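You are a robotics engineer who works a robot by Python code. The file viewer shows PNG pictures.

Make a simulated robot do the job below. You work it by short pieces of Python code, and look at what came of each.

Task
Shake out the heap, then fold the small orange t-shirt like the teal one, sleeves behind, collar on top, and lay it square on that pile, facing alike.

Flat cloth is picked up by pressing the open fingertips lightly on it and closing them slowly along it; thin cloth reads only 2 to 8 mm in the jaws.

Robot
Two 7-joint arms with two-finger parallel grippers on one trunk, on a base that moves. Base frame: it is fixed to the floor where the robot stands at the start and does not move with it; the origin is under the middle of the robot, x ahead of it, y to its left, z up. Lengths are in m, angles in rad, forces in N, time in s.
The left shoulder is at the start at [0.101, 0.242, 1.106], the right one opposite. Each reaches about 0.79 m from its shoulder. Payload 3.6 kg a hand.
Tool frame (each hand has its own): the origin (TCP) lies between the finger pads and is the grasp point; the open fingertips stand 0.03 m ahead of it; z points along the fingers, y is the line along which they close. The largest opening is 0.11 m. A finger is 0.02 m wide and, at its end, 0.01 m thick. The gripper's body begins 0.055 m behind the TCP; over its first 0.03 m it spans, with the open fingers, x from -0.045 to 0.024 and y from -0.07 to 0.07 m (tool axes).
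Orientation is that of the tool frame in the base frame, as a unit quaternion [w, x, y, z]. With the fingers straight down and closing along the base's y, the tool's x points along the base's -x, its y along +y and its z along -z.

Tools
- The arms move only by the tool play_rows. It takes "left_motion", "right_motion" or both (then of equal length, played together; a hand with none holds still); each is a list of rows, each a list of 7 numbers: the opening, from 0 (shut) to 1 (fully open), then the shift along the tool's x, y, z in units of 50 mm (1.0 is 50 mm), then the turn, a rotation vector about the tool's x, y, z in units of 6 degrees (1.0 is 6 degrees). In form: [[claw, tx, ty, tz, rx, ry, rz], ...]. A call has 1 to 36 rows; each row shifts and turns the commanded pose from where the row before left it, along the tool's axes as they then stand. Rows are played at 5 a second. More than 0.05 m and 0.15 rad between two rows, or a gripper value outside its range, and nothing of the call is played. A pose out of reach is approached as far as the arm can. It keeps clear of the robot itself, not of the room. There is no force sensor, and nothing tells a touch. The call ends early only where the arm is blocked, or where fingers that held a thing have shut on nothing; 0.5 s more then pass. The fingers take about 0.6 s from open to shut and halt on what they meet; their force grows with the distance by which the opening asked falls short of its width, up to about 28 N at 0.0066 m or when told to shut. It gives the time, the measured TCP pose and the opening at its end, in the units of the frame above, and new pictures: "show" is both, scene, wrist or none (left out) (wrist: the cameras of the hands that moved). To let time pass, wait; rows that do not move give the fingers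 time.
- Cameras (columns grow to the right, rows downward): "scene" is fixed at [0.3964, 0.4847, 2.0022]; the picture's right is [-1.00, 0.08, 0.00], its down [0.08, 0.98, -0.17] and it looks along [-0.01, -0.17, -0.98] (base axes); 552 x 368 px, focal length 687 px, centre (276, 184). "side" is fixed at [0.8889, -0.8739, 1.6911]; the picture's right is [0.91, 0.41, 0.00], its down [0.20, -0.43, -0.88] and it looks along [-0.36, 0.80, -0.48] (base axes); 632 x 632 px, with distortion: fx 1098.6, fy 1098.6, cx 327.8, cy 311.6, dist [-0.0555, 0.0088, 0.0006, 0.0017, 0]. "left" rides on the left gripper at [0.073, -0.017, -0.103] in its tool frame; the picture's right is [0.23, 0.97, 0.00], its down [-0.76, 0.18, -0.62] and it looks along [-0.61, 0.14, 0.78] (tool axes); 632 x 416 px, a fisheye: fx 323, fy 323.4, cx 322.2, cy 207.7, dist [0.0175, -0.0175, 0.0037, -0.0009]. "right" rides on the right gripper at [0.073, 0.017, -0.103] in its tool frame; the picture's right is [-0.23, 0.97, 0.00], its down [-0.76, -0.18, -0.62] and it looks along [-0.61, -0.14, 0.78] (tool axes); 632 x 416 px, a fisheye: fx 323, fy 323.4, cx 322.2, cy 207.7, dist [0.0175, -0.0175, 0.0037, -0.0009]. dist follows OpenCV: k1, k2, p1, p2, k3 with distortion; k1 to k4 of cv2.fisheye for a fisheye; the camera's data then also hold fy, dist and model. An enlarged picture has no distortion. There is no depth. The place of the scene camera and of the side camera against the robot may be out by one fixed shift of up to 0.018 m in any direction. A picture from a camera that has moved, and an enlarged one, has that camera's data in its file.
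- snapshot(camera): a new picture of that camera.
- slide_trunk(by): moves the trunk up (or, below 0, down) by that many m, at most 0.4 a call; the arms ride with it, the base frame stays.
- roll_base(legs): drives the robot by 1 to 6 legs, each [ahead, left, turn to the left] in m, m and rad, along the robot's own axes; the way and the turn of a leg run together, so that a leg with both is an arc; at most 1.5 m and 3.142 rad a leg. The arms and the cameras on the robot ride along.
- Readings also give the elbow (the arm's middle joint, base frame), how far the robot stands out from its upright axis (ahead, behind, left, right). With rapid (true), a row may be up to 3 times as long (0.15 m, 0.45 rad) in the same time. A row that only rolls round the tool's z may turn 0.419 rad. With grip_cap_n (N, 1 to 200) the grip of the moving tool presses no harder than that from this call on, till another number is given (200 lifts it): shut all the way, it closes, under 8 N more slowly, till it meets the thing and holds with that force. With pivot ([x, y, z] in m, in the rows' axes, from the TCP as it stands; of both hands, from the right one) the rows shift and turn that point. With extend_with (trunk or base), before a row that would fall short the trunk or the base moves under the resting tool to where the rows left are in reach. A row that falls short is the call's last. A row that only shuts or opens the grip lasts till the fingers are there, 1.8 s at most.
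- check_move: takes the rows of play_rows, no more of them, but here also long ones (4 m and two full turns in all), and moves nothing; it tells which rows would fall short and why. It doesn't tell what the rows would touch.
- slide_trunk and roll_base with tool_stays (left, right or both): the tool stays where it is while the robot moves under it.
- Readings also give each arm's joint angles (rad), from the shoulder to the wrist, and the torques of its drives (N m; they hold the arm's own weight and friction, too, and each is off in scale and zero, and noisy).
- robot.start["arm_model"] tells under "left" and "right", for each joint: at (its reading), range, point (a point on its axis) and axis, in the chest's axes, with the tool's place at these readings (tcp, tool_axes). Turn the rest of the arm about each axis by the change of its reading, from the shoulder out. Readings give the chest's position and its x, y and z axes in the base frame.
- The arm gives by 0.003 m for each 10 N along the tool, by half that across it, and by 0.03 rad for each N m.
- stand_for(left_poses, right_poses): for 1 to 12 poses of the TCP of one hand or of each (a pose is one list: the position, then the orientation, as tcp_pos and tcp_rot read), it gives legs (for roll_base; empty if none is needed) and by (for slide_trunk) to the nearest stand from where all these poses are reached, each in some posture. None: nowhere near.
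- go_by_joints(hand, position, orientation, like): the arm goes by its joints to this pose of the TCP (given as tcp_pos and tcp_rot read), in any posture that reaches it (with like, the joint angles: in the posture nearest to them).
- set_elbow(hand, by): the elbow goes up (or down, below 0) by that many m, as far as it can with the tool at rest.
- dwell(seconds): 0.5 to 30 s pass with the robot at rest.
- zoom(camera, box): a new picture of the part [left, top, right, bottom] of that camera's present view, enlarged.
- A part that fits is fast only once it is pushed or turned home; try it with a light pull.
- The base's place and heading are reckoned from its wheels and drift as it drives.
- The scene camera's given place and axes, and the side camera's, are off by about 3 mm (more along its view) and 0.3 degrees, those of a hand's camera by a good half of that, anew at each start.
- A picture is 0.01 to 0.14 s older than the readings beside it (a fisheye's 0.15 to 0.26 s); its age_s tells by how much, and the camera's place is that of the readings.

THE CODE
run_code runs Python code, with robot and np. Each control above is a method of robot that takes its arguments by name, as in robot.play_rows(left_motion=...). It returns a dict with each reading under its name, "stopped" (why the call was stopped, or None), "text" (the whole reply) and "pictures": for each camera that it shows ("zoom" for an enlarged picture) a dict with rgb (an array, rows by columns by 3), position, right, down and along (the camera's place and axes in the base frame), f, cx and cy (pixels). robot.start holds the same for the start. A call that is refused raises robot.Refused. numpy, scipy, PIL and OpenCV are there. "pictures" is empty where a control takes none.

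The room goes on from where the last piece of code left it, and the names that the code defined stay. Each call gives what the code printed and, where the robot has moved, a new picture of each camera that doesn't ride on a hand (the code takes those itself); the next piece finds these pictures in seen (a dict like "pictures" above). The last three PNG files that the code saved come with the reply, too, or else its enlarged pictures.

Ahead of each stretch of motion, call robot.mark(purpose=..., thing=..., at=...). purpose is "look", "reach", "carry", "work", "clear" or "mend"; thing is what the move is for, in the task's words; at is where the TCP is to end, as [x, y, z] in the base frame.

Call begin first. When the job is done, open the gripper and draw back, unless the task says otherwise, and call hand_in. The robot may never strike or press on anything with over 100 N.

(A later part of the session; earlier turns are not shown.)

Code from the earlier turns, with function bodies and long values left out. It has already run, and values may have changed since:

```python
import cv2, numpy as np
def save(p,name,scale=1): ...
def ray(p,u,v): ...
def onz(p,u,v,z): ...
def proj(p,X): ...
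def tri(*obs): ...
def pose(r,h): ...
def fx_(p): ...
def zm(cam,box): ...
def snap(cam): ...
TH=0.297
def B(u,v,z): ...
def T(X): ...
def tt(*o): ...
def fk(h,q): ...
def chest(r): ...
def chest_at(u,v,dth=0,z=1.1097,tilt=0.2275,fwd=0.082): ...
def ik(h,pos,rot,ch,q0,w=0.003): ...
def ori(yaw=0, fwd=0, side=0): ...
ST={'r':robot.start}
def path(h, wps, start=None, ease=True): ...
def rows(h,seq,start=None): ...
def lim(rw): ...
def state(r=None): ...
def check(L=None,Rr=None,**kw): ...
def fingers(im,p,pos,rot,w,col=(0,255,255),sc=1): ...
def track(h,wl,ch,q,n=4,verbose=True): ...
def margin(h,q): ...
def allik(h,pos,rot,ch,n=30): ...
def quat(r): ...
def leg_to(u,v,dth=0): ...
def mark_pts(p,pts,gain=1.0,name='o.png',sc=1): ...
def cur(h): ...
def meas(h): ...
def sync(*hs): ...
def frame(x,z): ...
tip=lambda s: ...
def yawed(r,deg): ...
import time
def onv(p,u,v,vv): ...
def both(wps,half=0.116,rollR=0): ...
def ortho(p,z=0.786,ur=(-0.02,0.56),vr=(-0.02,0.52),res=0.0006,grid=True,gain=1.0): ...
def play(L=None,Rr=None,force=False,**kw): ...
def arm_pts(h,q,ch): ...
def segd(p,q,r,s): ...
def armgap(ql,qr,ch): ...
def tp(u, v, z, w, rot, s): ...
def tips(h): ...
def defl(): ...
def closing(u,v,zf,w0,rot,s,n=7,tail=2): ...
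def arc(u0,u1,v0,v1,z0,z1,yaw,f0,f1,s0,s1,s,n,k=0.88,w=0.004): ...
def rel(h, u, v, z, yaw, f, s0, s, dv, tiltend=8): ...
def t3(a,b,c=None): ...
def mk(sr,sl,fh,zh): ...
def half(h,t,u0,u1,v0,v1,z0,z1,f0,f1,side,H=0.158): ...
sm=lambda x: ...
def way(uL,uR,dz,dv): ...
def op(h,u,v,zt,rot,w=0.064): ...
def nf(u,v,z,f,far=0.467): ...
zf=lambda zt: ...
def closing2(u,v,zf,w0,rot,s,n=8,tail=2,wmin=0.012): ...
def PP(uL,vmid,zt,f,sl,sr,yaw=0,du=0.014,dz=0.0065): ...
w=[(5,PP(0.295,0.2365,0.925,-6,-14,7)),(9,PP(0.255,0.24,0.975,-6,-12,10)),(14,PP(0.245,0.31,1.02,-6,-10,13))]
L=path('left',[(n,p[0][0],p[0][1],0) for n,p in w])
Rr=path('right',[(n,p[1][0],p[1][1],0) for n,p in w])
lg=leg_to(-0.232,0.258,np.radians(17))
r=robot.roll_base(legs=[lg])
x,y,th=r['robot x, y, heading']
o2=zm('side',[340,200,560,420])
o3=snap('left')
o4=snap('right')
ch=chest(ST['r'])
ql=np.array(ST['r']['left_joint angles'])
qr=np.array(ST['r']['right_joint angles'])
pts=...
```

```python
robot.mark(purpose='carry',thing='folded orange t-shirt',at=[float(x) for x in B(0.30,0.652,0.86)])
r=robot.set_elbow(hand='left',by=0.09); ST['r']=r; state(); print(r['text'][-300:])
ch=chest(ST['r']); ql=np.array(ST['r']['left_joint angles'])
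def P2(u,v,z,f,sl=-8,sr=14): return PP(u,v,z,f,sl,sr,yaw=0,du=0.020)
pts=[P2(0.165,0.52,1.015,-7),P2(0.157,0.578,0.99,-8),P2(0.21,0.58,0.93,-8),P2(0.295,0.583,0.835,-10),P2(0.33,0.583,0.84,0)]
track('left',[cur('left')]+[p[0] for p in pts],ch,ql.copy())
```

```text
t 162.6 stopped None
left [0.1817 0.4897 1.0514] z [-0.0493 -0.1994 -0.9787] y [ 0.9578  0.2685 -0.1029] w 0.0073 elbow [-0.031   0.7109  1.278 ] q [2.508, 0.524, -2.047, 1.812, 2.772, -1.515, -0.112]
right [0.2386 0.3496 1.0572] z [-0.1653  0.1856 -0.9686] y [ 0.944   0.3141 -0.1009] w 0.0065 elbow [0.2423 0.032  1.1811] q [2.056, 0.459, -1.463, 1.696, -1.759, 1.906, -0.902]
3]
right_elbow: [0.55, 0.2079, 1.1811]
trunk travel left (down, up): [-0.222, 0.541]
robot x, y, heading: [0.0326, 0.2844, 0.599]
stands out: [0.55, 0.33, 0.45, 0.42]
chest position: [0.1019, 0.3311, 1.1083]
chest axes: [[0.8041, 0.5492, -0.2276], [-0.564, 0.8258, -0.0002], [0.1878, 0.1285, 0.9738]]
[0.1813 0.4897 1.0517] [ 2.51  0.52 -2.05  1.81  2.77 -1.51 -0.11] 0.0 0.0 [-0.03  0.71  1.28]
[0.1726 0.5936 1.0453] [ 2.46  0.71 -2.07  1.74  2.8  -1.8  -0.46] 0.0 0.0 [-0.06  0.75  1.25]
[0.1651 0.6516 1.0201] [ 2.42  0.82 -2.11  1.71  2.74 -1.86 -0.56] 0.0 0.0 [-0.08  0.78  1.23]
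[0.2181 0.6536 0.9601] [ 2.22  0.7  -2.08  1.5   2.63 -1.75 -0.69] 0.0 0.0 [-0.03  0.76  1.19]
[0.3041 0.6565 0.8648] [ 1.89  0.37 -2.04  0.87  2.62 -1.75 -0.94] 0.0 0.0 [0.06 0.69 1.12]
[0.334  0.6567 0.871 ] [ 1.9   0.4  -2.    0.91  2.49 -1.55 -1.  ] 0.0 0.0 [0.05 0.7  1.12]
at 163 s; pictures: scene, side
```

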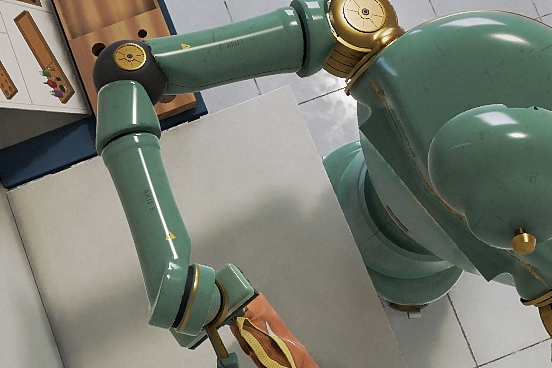

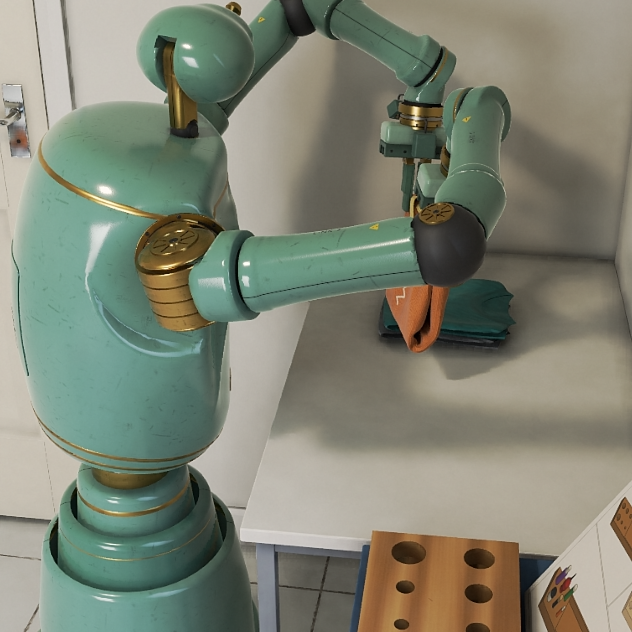

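```python
m=PP(0.176,0.51,1.017,-7,-9,14,yaw=5,du=0.018); e=P2(0.160,0.578,0.992,-8)
L=path('left',[(6,*m[0],0),(12,*e[0],0)]); Rr=path('right',[(6,*m[1],0),(12,*e[1],0)])
print([round(float(np.linalg.norm(tip(a_)-tip(b_))),3) for a_,b_ in zip(L,Rr)])
r=play(L,Rr); print(r['stands out'])
time.sleep(1)
o2=zm('side',[340,200,560,420]); save(o2,'d.png',1.3); o3=snap('left'); o4=snap('right'); save(np.vstack([np.clip(o3['rgb']*1.5,0,255),o4['rgb']]),'h.png',1.5)
```

```text
[0.142, 0.142, 0.142, 0.143, 0.144, 0.144, 0.144, 0.144, 0.143, 0.143, 0.142, 0.142]
t 165.9 stopped None
left [0.1683 0.6517 1.022 ] z [-0.1375 -0.1357 -0.9812] y [ 0.9905 -0.0153 -0.1367] w 0.0073 elbow [-0.0772  0.7793  1.2182] q [2.381, 0.829, -2.049, 1.691, 2.742, -1.904, -0.518]
right [0.1875 0.5015 1.0287] z [-0.1342  0.2435 -0.9606] y [ 0.9909  0.036  -0.1294] w 0.0066 elbow [0.2247 0.1694 1.164 ] q [1.983, 0.016, -1.449, 1.405, -1.854, 1.756, -0.417]
[0.58, 0.33, 0.53, 0.3]
at 167 s; pictures: scene, side, d.png, h.png
```

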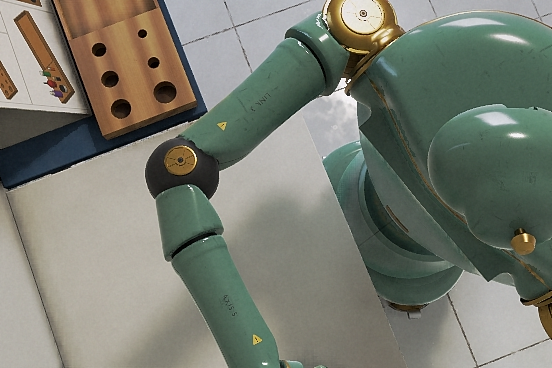

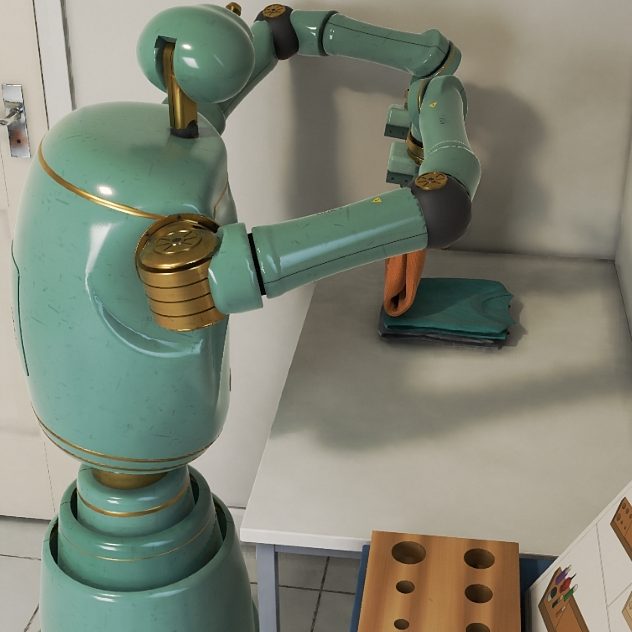

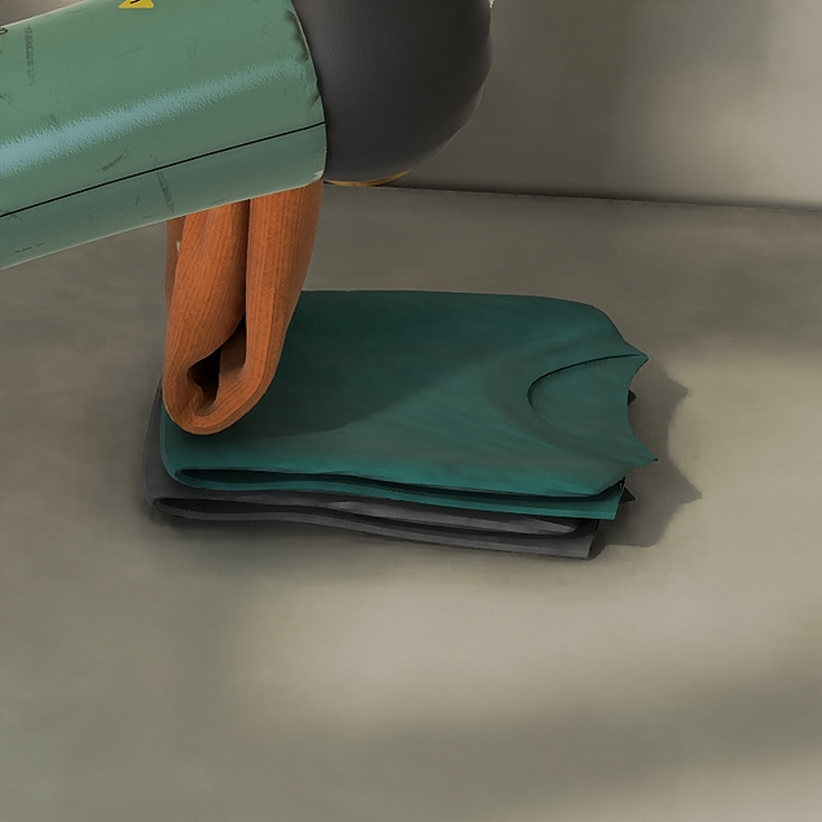

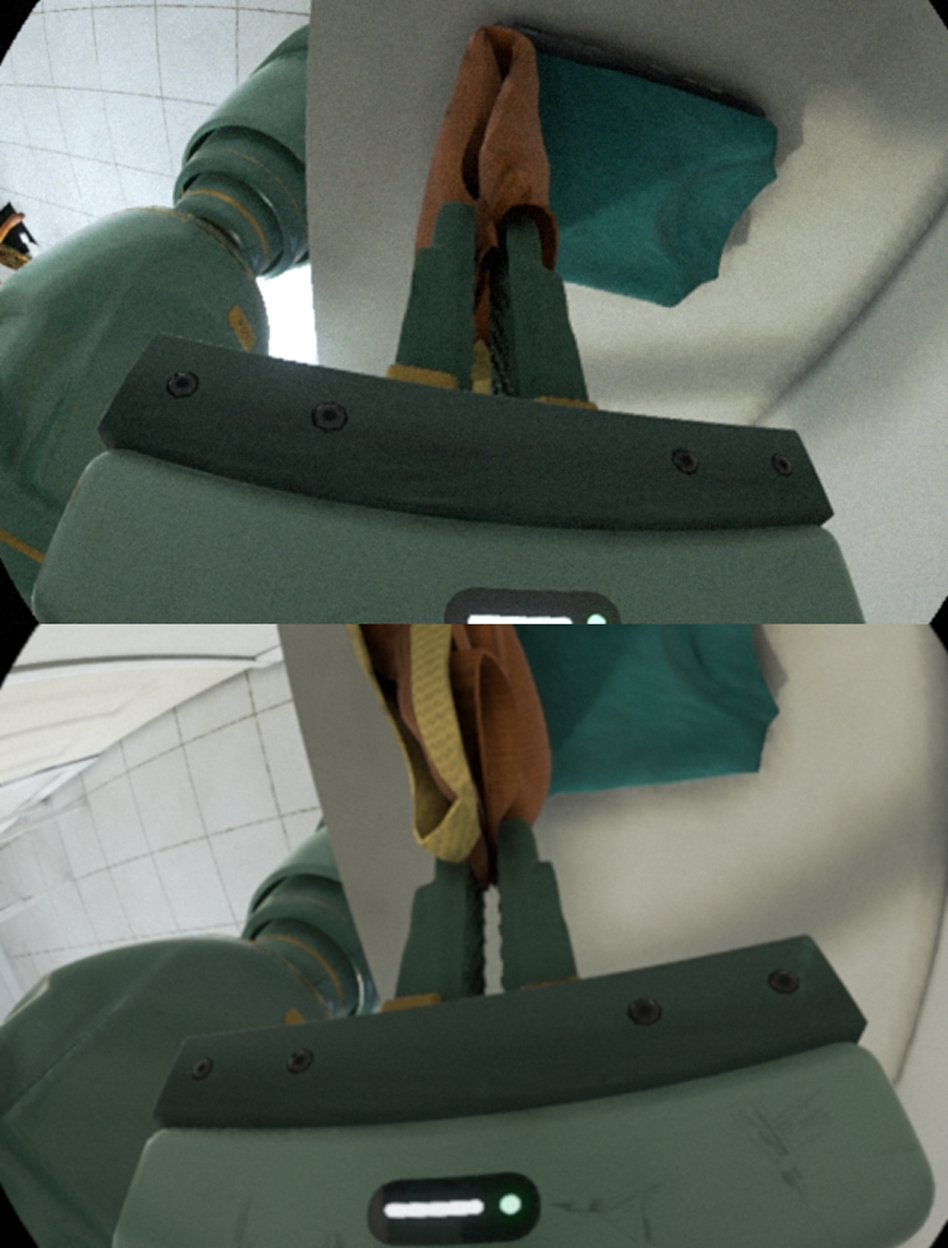

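```python
state()
p=zm('side',[300,100,620,420]); save(p,'a.png',1)
pl=snap('left'); save(pl,'l.png',1.5)
pr=snap('right'); save(pr,'r.png',1.5)
```

```text
t 165.9 stopped None
left [0.1683 0.6517 1.022 ] z [-0.1375 -0.1357 -0.9812] y [ 0.9905 -0.0153 -0.1367] w 0.0073 elbow [-0.0772  0.7793  1.2182] q [2.381, 0.829, -2.049, 1.691, 2.742, -1.904, -0.518]
right [0.1875 0.5015 1.0287] z [-0.1342  0.2435 -0.9606] y [ 0.9909  0.036  -0.1294] w 0.0066 elbow [0.2247 0.1694 1.164 ] q [1.983, 0.016, -1.449, 1.405, -1.854, 1.756, -0.417]
at 167 s; pictures: a.png, l.png, r.png
```

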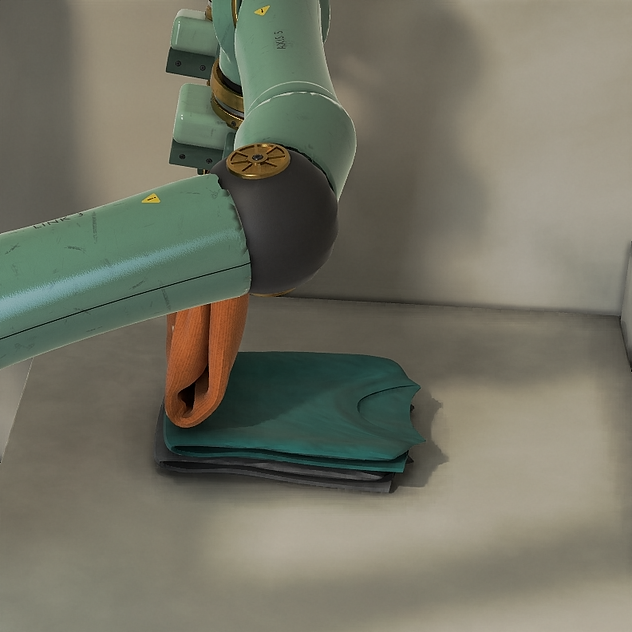

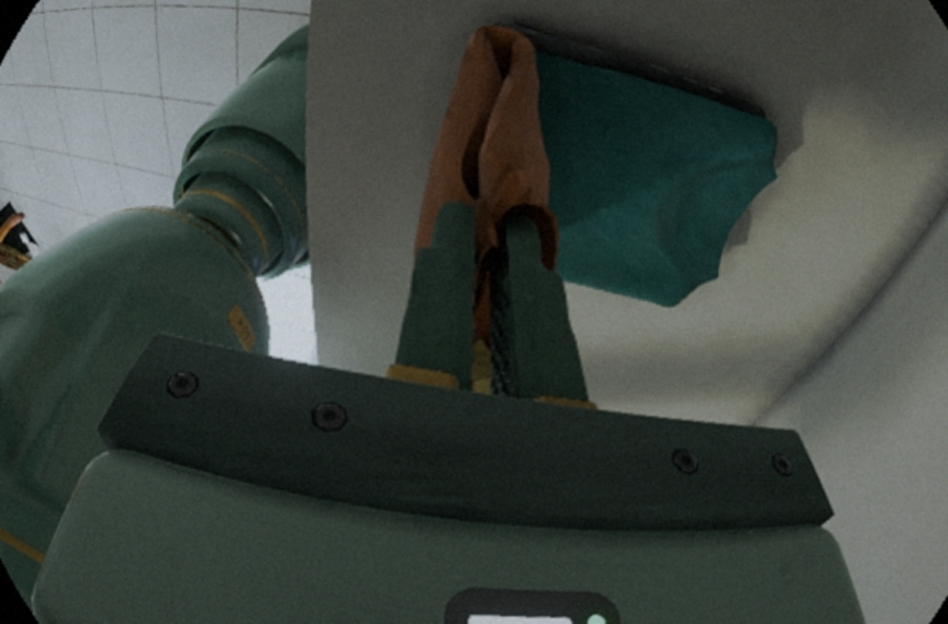

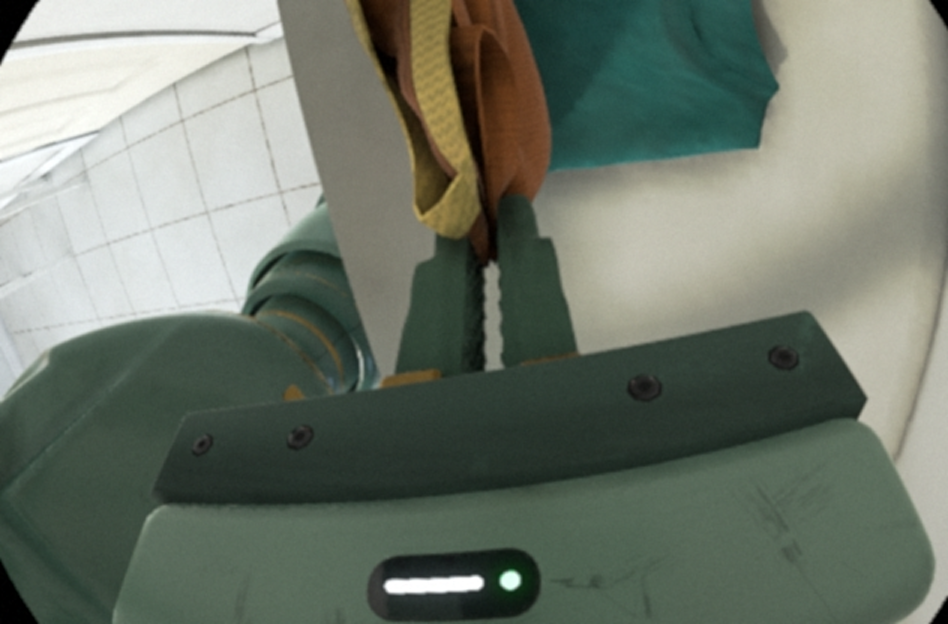

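```python
w1=P2(0.163,0.578,0.970,-8); w2=P2(0.205,0.580,0.928,-8)
L=path('left',[(3,*w1[0],0),(8,*w2[0],0)]); Rr=path('right',[(3,*w1[1],0),(8,*w2[1],0)])
robot.mark(purpose='carry',thing='small orange t-shirt',at=[float(x) for x in P2(0.295,0.583,0.835,-10)[1][0]])
r=play(L,Rr)
p=zm('side',[340,200,560,420]); save(p,'a.png',1.4)
pl=snap('left'); save(pl,'l.png',1.5)
pr=snap('right'); save(pr,'r.png',1.5)
```

```text
t 168.6 stopped None
left [0.2134 0.6545 0.9581] z [-0.138  -0.1383 -0.9807] y [ 0.9904 -0.0171 -0.1369] w 0.0073 elbow [-0.0346  0.7674  1.183 ] q [2.175, 0.733, -2.007, 1.525, 2.599, -1.792, -0.635]
right [0.233  0.5034 0.9649] z [-0.137   0.2441 -0.96  ] y [ 0.9906  0.0352 -0.1324] w 0.0066 elbow [0.2305 0.1687 1.1269] q [1.871, 0.023, -1.524, 1.293, -1.88, 1.663, -0.524]
at 169 s; pictures: scene, side, a.png, l.png, r.png
```

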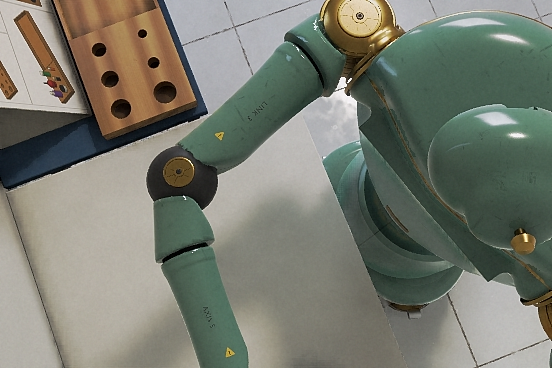

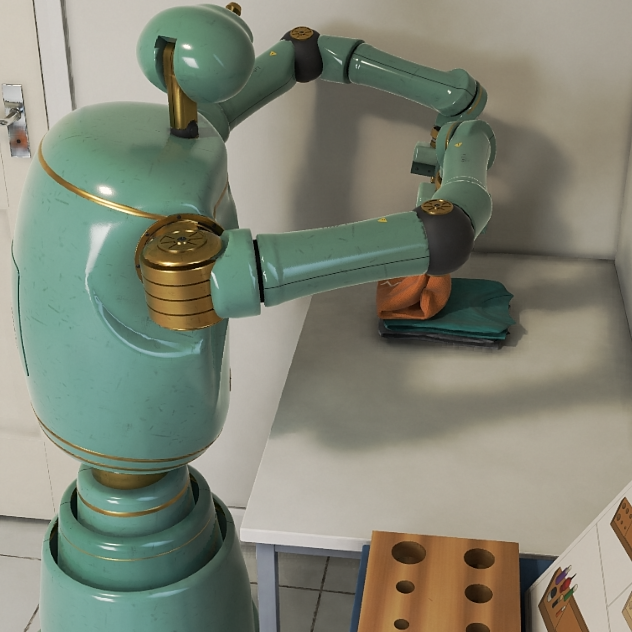

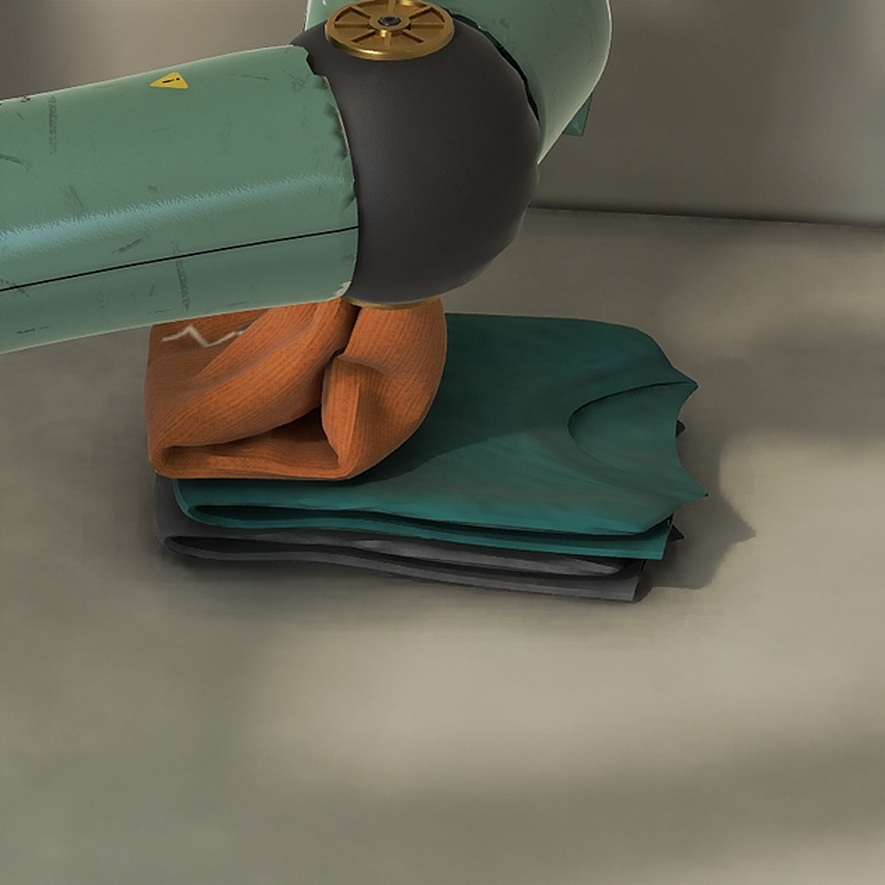

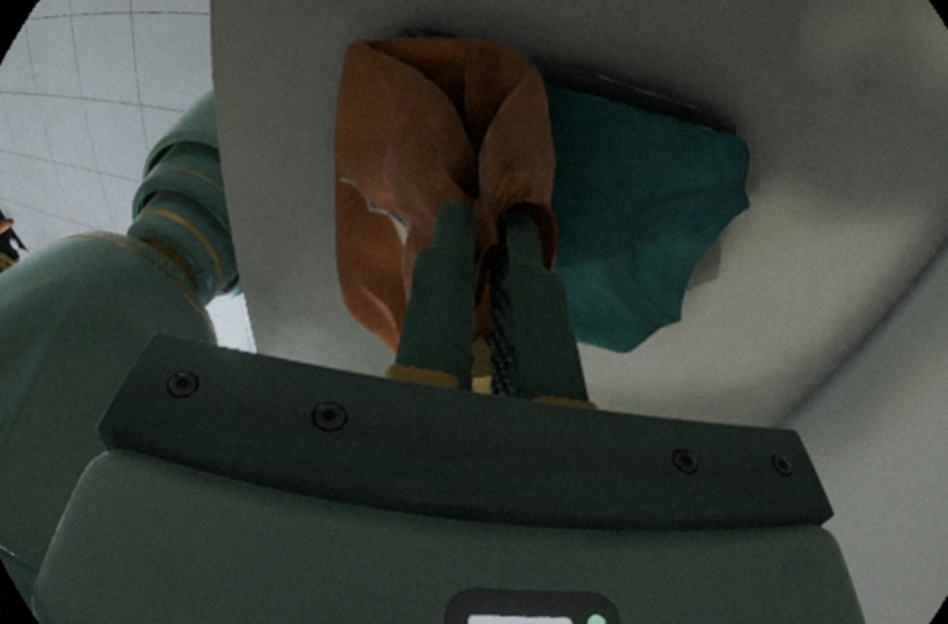

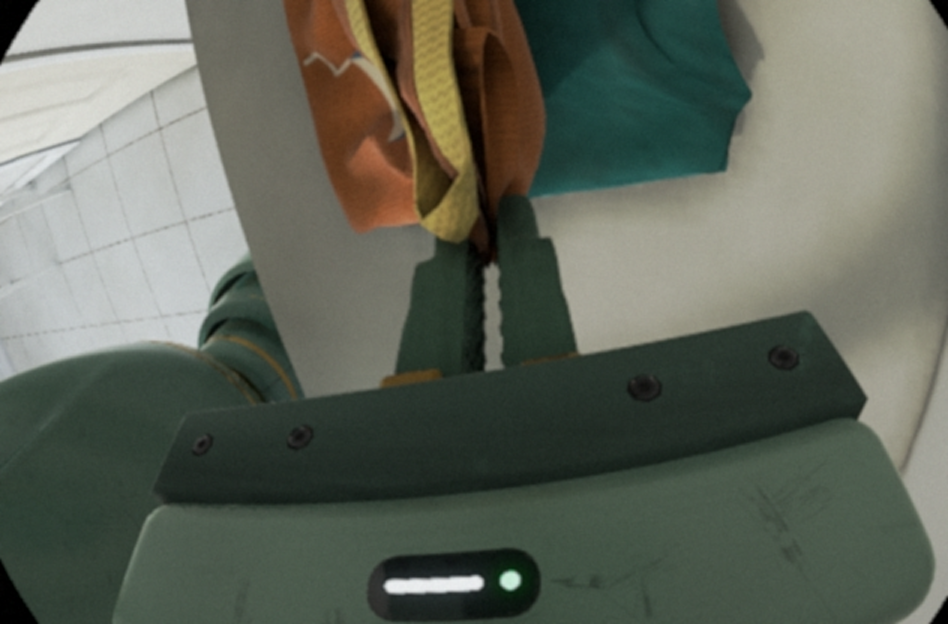

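```python
a=ortho(pl,0.82,(0.08,0.40),(0.44,0.74),0.0005,gain=2.0)
b=ortho(pr,0.826,(0.08,0.40),(0.44,0.74),0.0005,gain=1.2)
c=ortho(p,0.82,(0.08,0.40),(0.44,0.74),0.0005,gain=1.3)
from PIL import Image
Image.fromarray(np.hstack([a,b,c])).save('o.png')
```

```text
at 169 s; pictures: o.png
```

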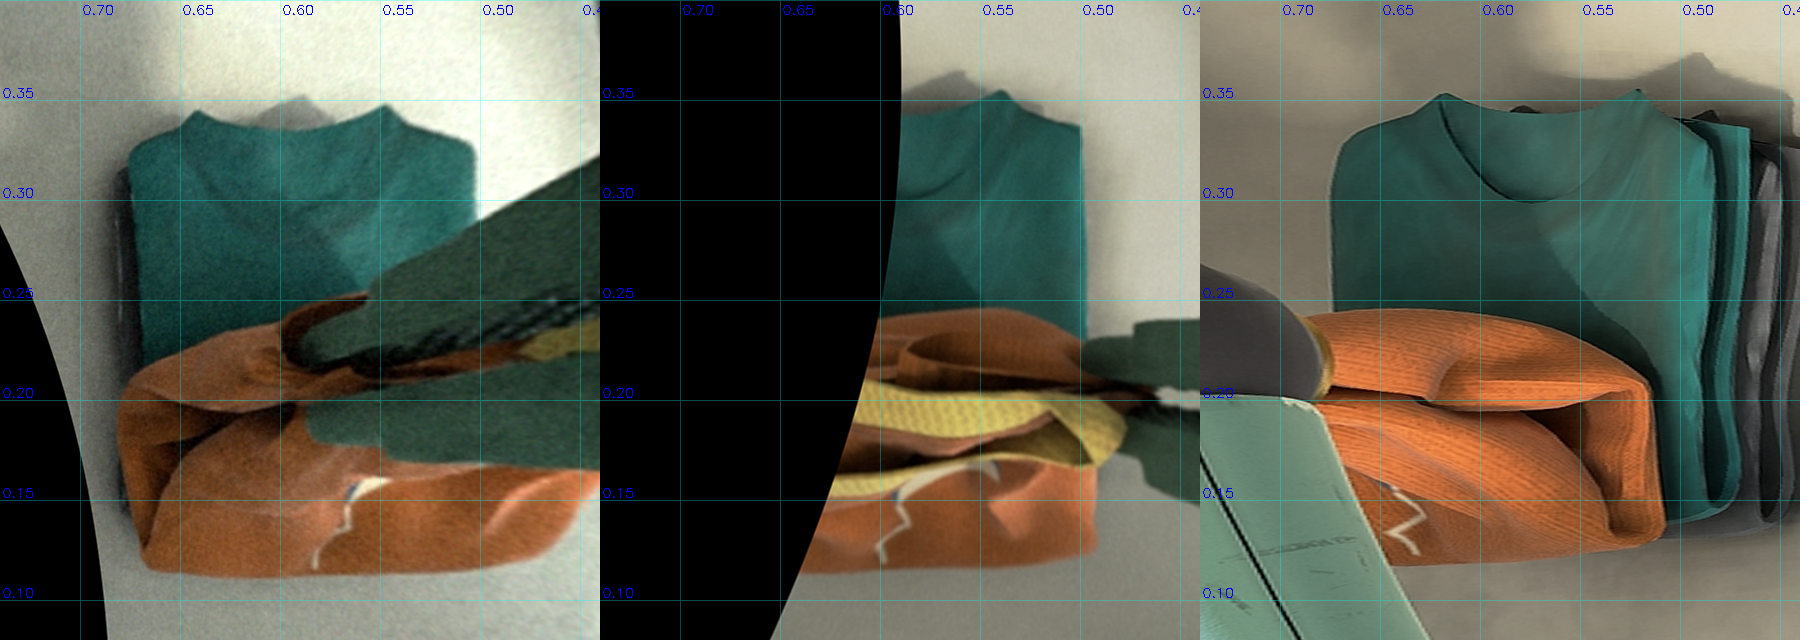

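```python
w1=P2(0.255,0.581,0.893,-8); w2=P2(0.290,0.582,0.850,-9)
L=path('left',[(4,*w1[0],0),(9,*w2[0],0)]); Rr=path('right',[(4,*w1[1],0),(9,*w2[1],0)])
r=play(L,Rr)
def look3(z=0.83):
    global p,pl,pr
    p=zm('side',[340,200,560,420]); save(p,'a.png',1.4)
    pl=snap('left'); pr=snap('right')
    Image.fromarray(np.vstack([np.clip(pl['rgb']*1.8,0,255).astype(np.uint8),pr['rgb']])).resize((948,1248),Image.LANCZOS).save('lr.png')
    a=ortho(pl,z,(0.08,0.40),(0.44,0.74),0.0005,gain=2.0)
    b=ortho(pr,z+0.006,(0.08,0.40),(0.44,0.74),0.0005,gain=1.2)
    c=ortho(p,z,(0.08,0.40),(0.44,0.74),0.0005,gain=1.3)
    Image.fromarray(np.hstack([a,b,c])).save('o.png')
look3()
```

```text
t 170.7 stopped None
left [0.2992 0.6559 0.8799] z [-0.1553 -0.1379 -0.9782] y [ 0.9879 -0.0239 -0.1535] w 0.0073 elbow [0.0455 0.704  1.1241] q [1.906, 0.428, -1.97, 0.962, 2.574, -1.775, -0.881]
right [0.3189 0.5056 0.8871] z [-0.1574  0.2382 -0.9584] y [ 0.9875  0.0373 -0.1529] w 0.0066 elbow [0.2152 0.2036 1.0861] q [1.744, -0.098, -1.599, 0.791, -1.834, 1.616, -0.915]
at 171 s; pictures: scene, side, a.png, lr.png, o.png
```

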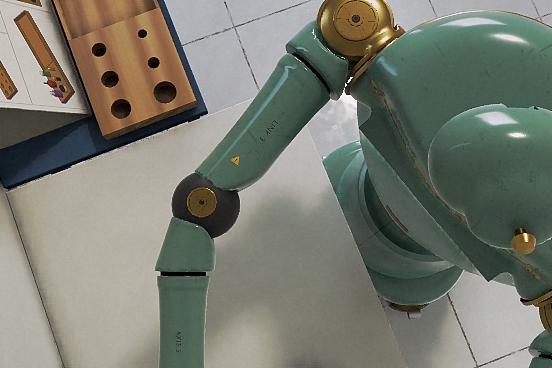

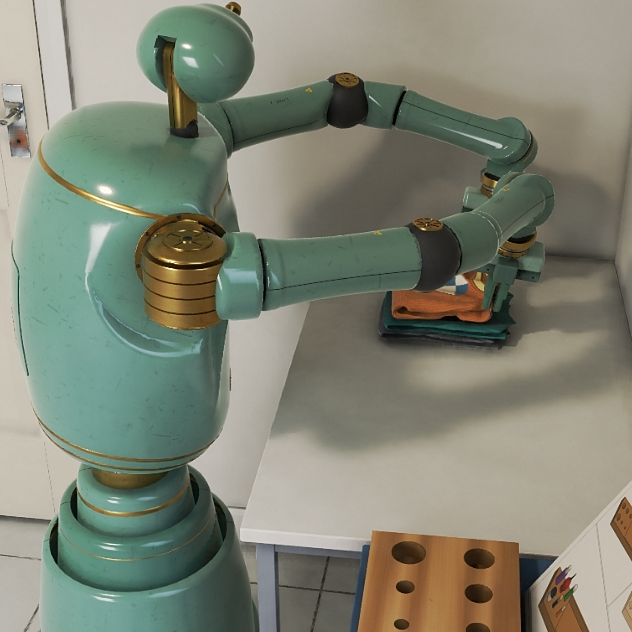

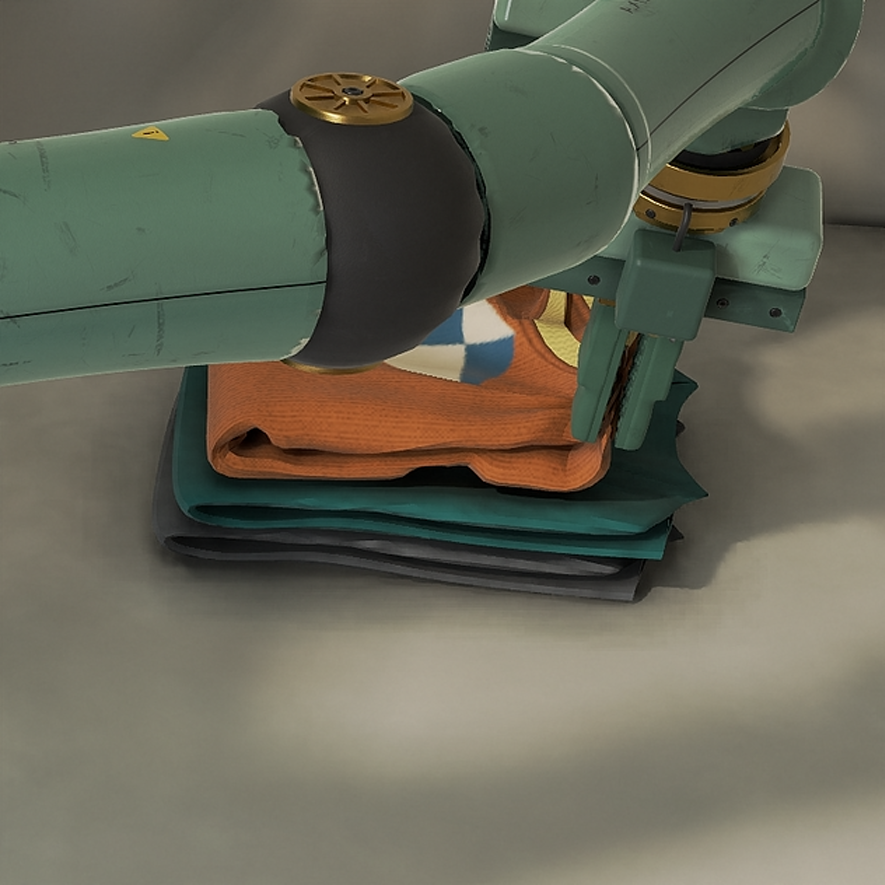

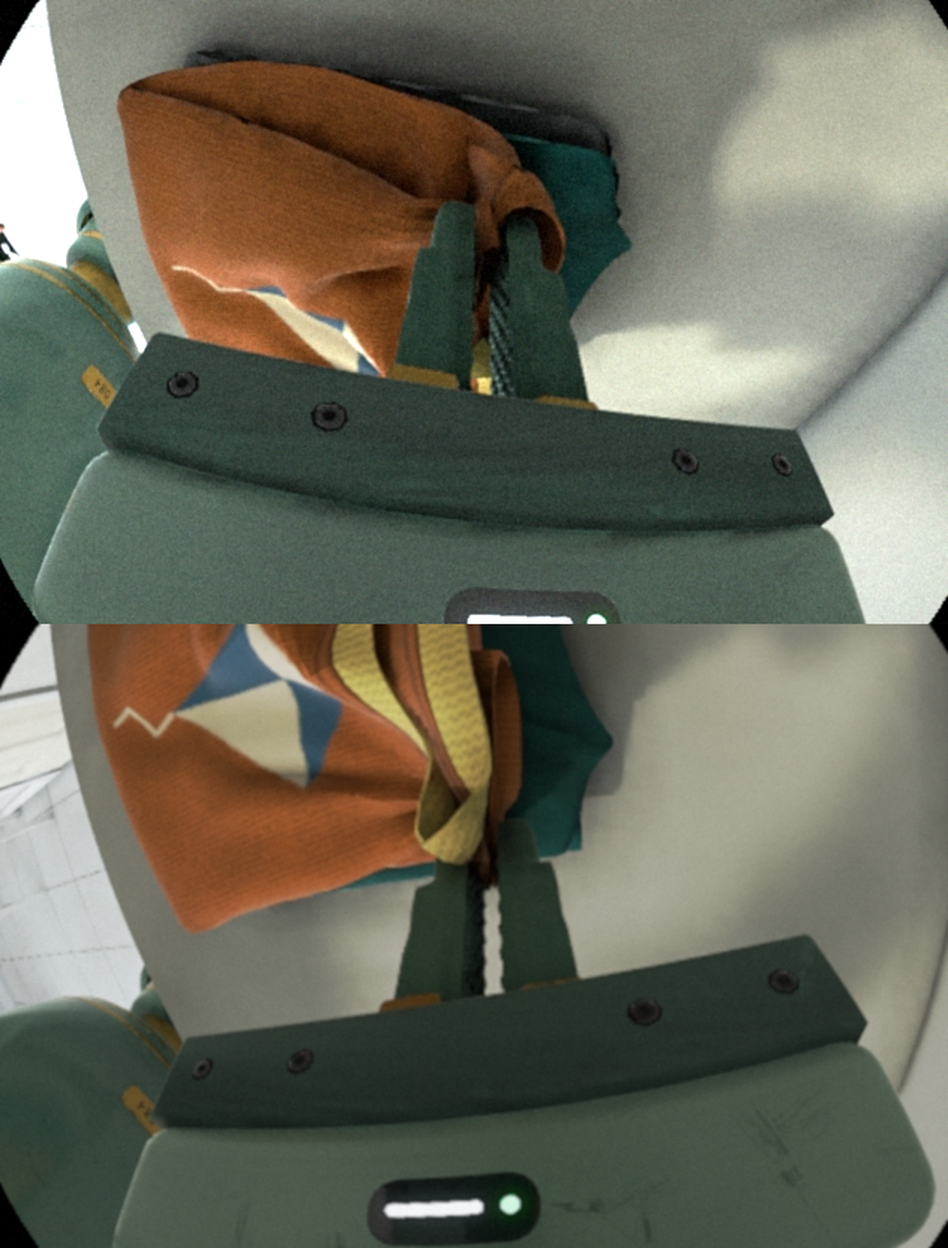

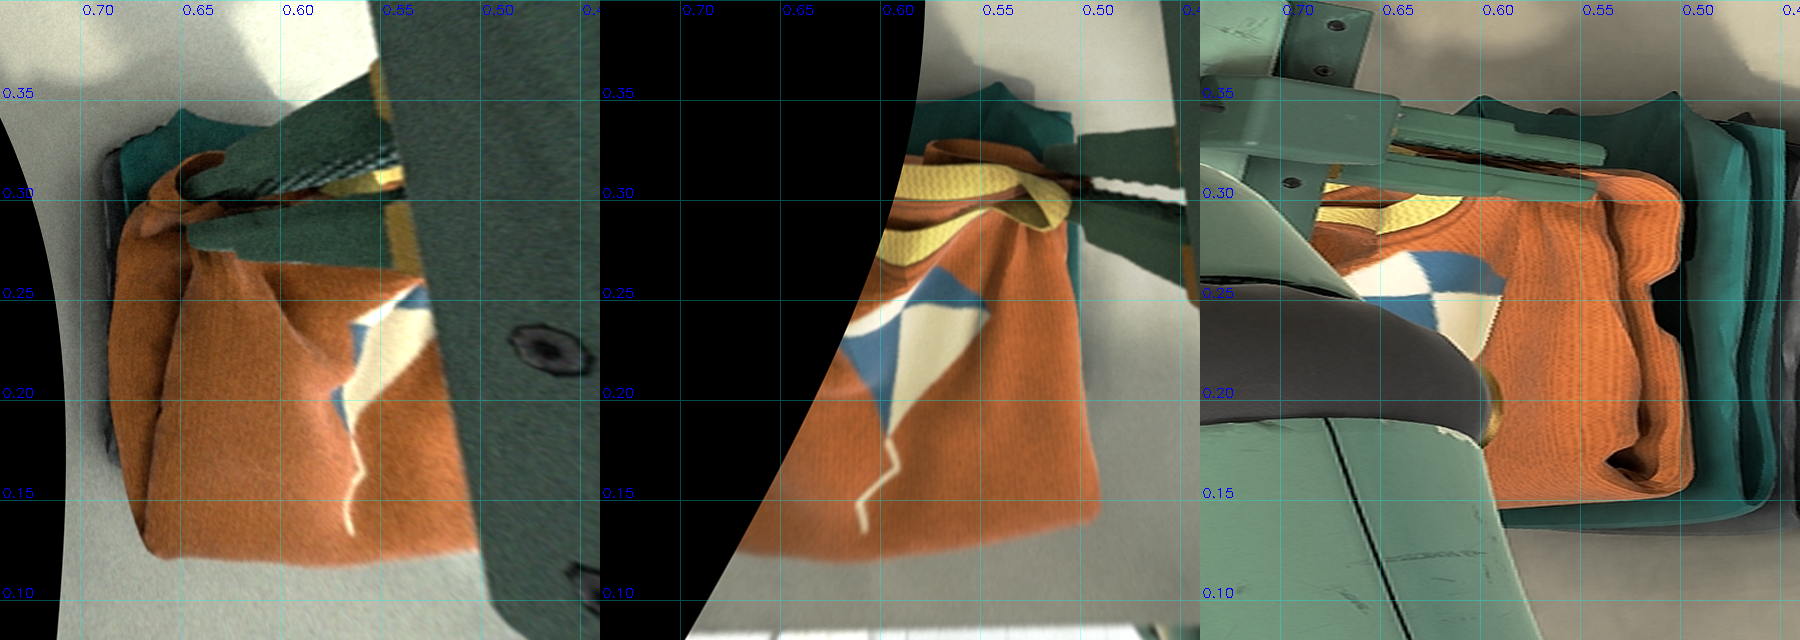

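```python
def PW(u,v,z,f,w,sl=-8,sr=14,du=0.020,dz=0.0065,dv=0.0695):
    a_=ori(-90,f,sl); b_=ori(-90,f,sr)
    return (tp(u,v+dv,z,w,a_,-1),a_),(tp(u+du,v-dv,z+dz,w,b_,-1),b_)
w1=PW(0.299,0.582,0.841,-10,0.008); w2=PW(0.302,0.582,0.841,-6,0.06)
L=path('left',[(3,*w1[0],0),(7,*w2[0],0.06/0.11)]); Rr=path('right',[(3,*w1[1],0),(7,*w2[1],0.06/0.11)])
print([round(x[2],2) for x in L]); print([np.round(T(x[0]),3) for x in L])
print(check(L,Rr))
w3=PW(0.340,0.582,0.841,6,0.05)
L2=L+path('left',[(5,*w3[0],0.05/0.11)],start=L[-1][:2]); R2=Rr+path('right',[(5,*w3[1],0.05/0.11)],start=Rr[-1][:2])
print(check(L2,R2))
```

```text
[0.0, 0.0, 0.0, 0.14, 0.27, 0.41, 0.55]
[array([0.3  , 0.656, 0.878]), array([0.304, 0.656, 0.874]), array([0.308, 0.656, 0.871]), array([0.315, 0.655, 0.87 ]), array([0.324, 0.655, 0.869]), array([0.332, 0.655, 0.869]), array([0.335, 0.655, 0.869])]
L 7 (np.float64(0.009), np.float64(0.02))
R 7 (np.float64(0.009), np.float64(0.02))
every row is in reach
None
L 12 (np.float64(0.009), np.float64(0.052))
R 12 (np.float64(0.009), np.float64(0.052))
every row is in reach
None
at 171 s; pictures: scene, side
```

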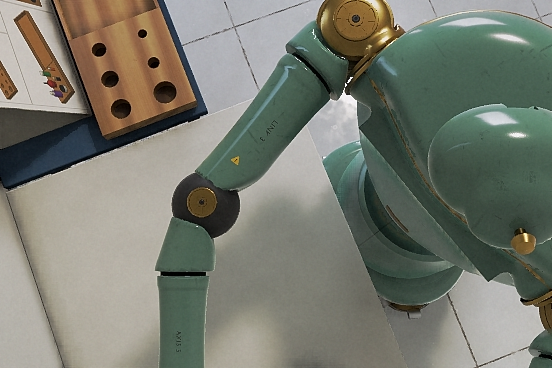

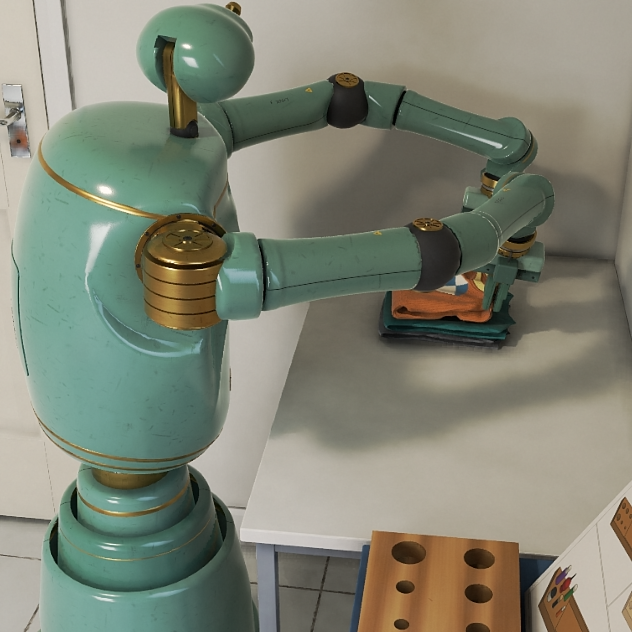

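```python
robot.mark(purpose='carry',thing='small orange t-shirt',at=[float(x) for x in w2[1][0]])
r=play(L,Rr)
look3(0.835)
```

```text
t 172.6 stopped None
left [0.3352 0.6554 0.8691] z [-0.1051 -0.1393 -0.9846] y [ 0.9944 -0.0109 -0.1046] w 0.0595 elbow [0.0684 0.6698 1.0999] q [1.808, 0.298, -1.862, 0.681, 2.513, -1.806, -0.969]
right [0.355  0.5067 0.8757] z [-0.1068  0.2419 -0.9644] y [ 0.9943  0.0238 -0.1041] w 0.0595 elbow [0.1944 0.2342 1.0818] q [1.724, -0.215, -1.62, 0.48, -1.826, 1.609, -1.096]
at 173 s; pictures: scene, side, a.png, lr.png, o.png
```

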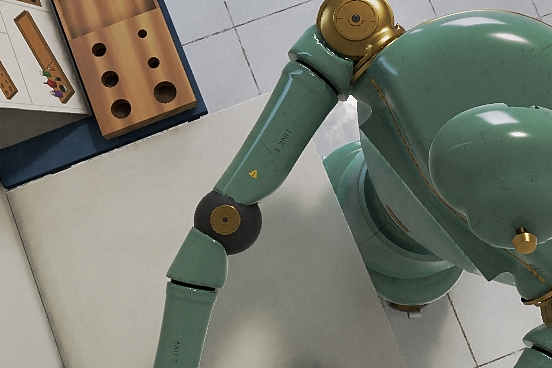

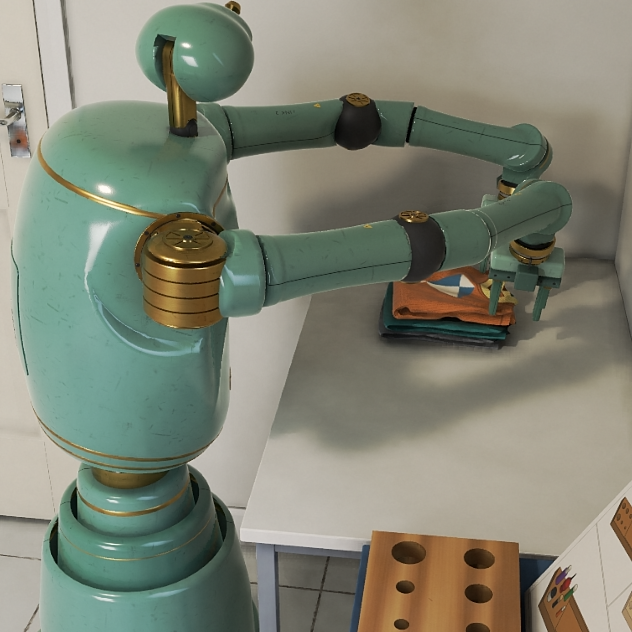

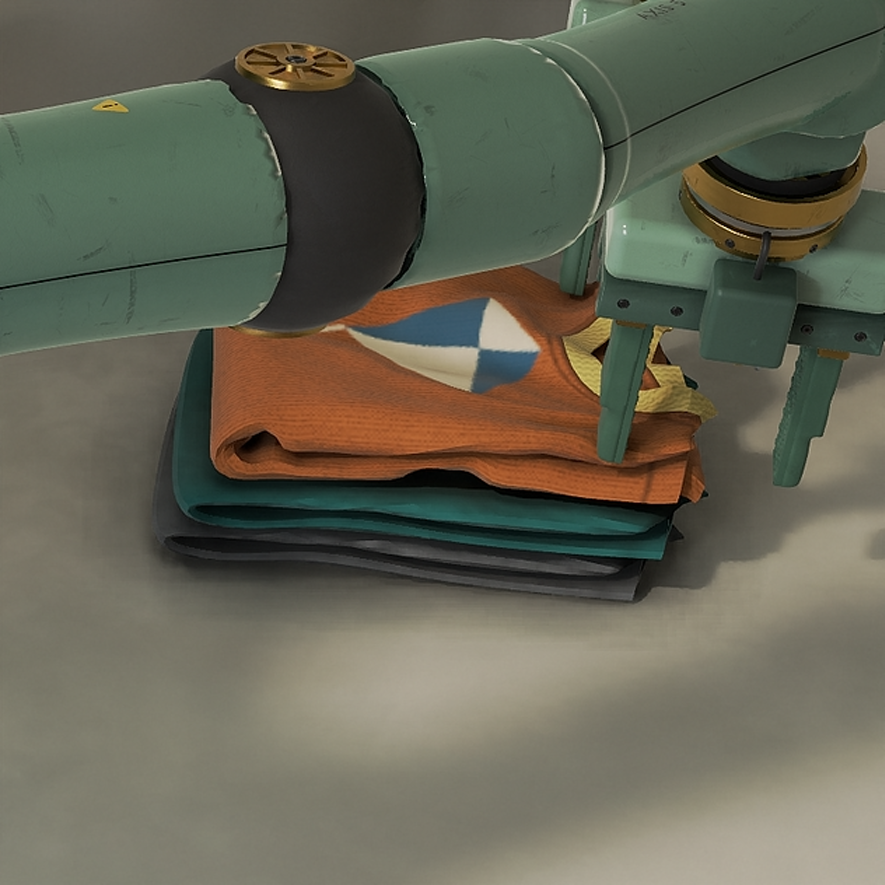

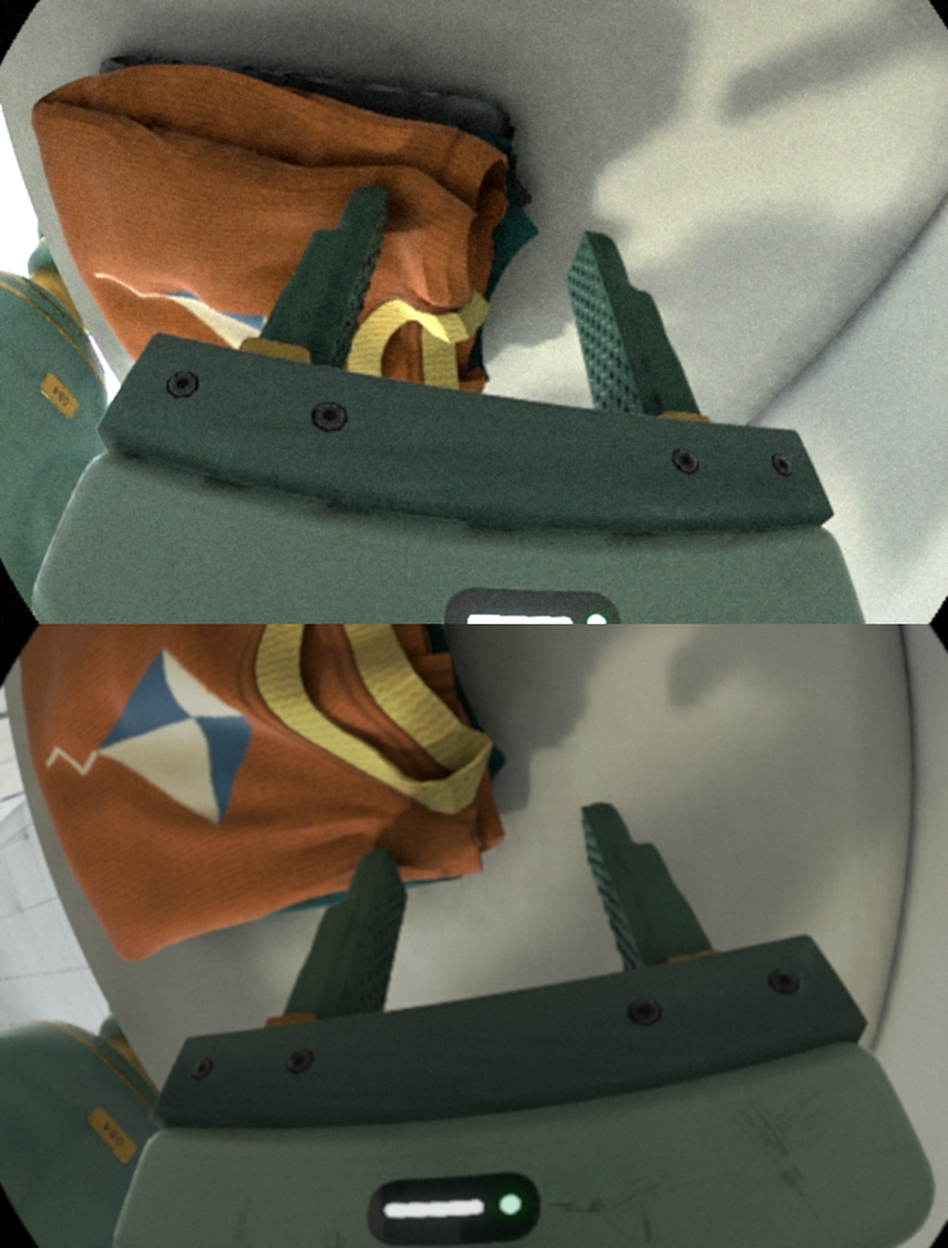

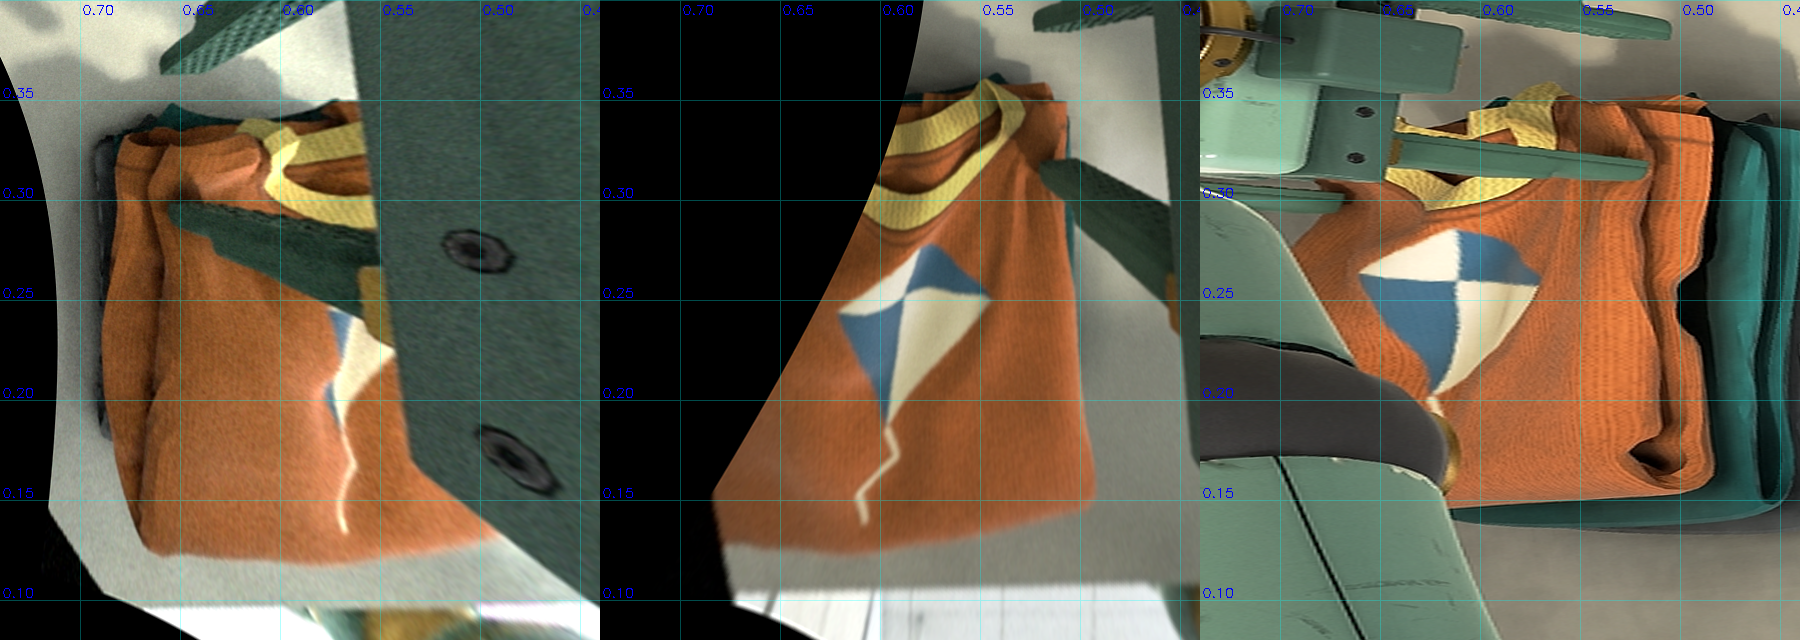

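```python
def oX(x,y,z,k,ur=(0.08,0.40),vr=(0.44,0.74),res=0.0005):
    return B(ur[1]-y*res, vr[1]-(x-600*k)*res, z)
def pair(name,*obs):
    o=[]
    for (pp,x,y,k,z) in obs:
        o.append((pp,proj(pp,[oX(x,y,z,k)])[0]))
    X,e=tri(*o); print(name,np.round(T(X),4),np.round(e,4))
```

```text
at 173 s; pictures: none, as the robot has not moved
```

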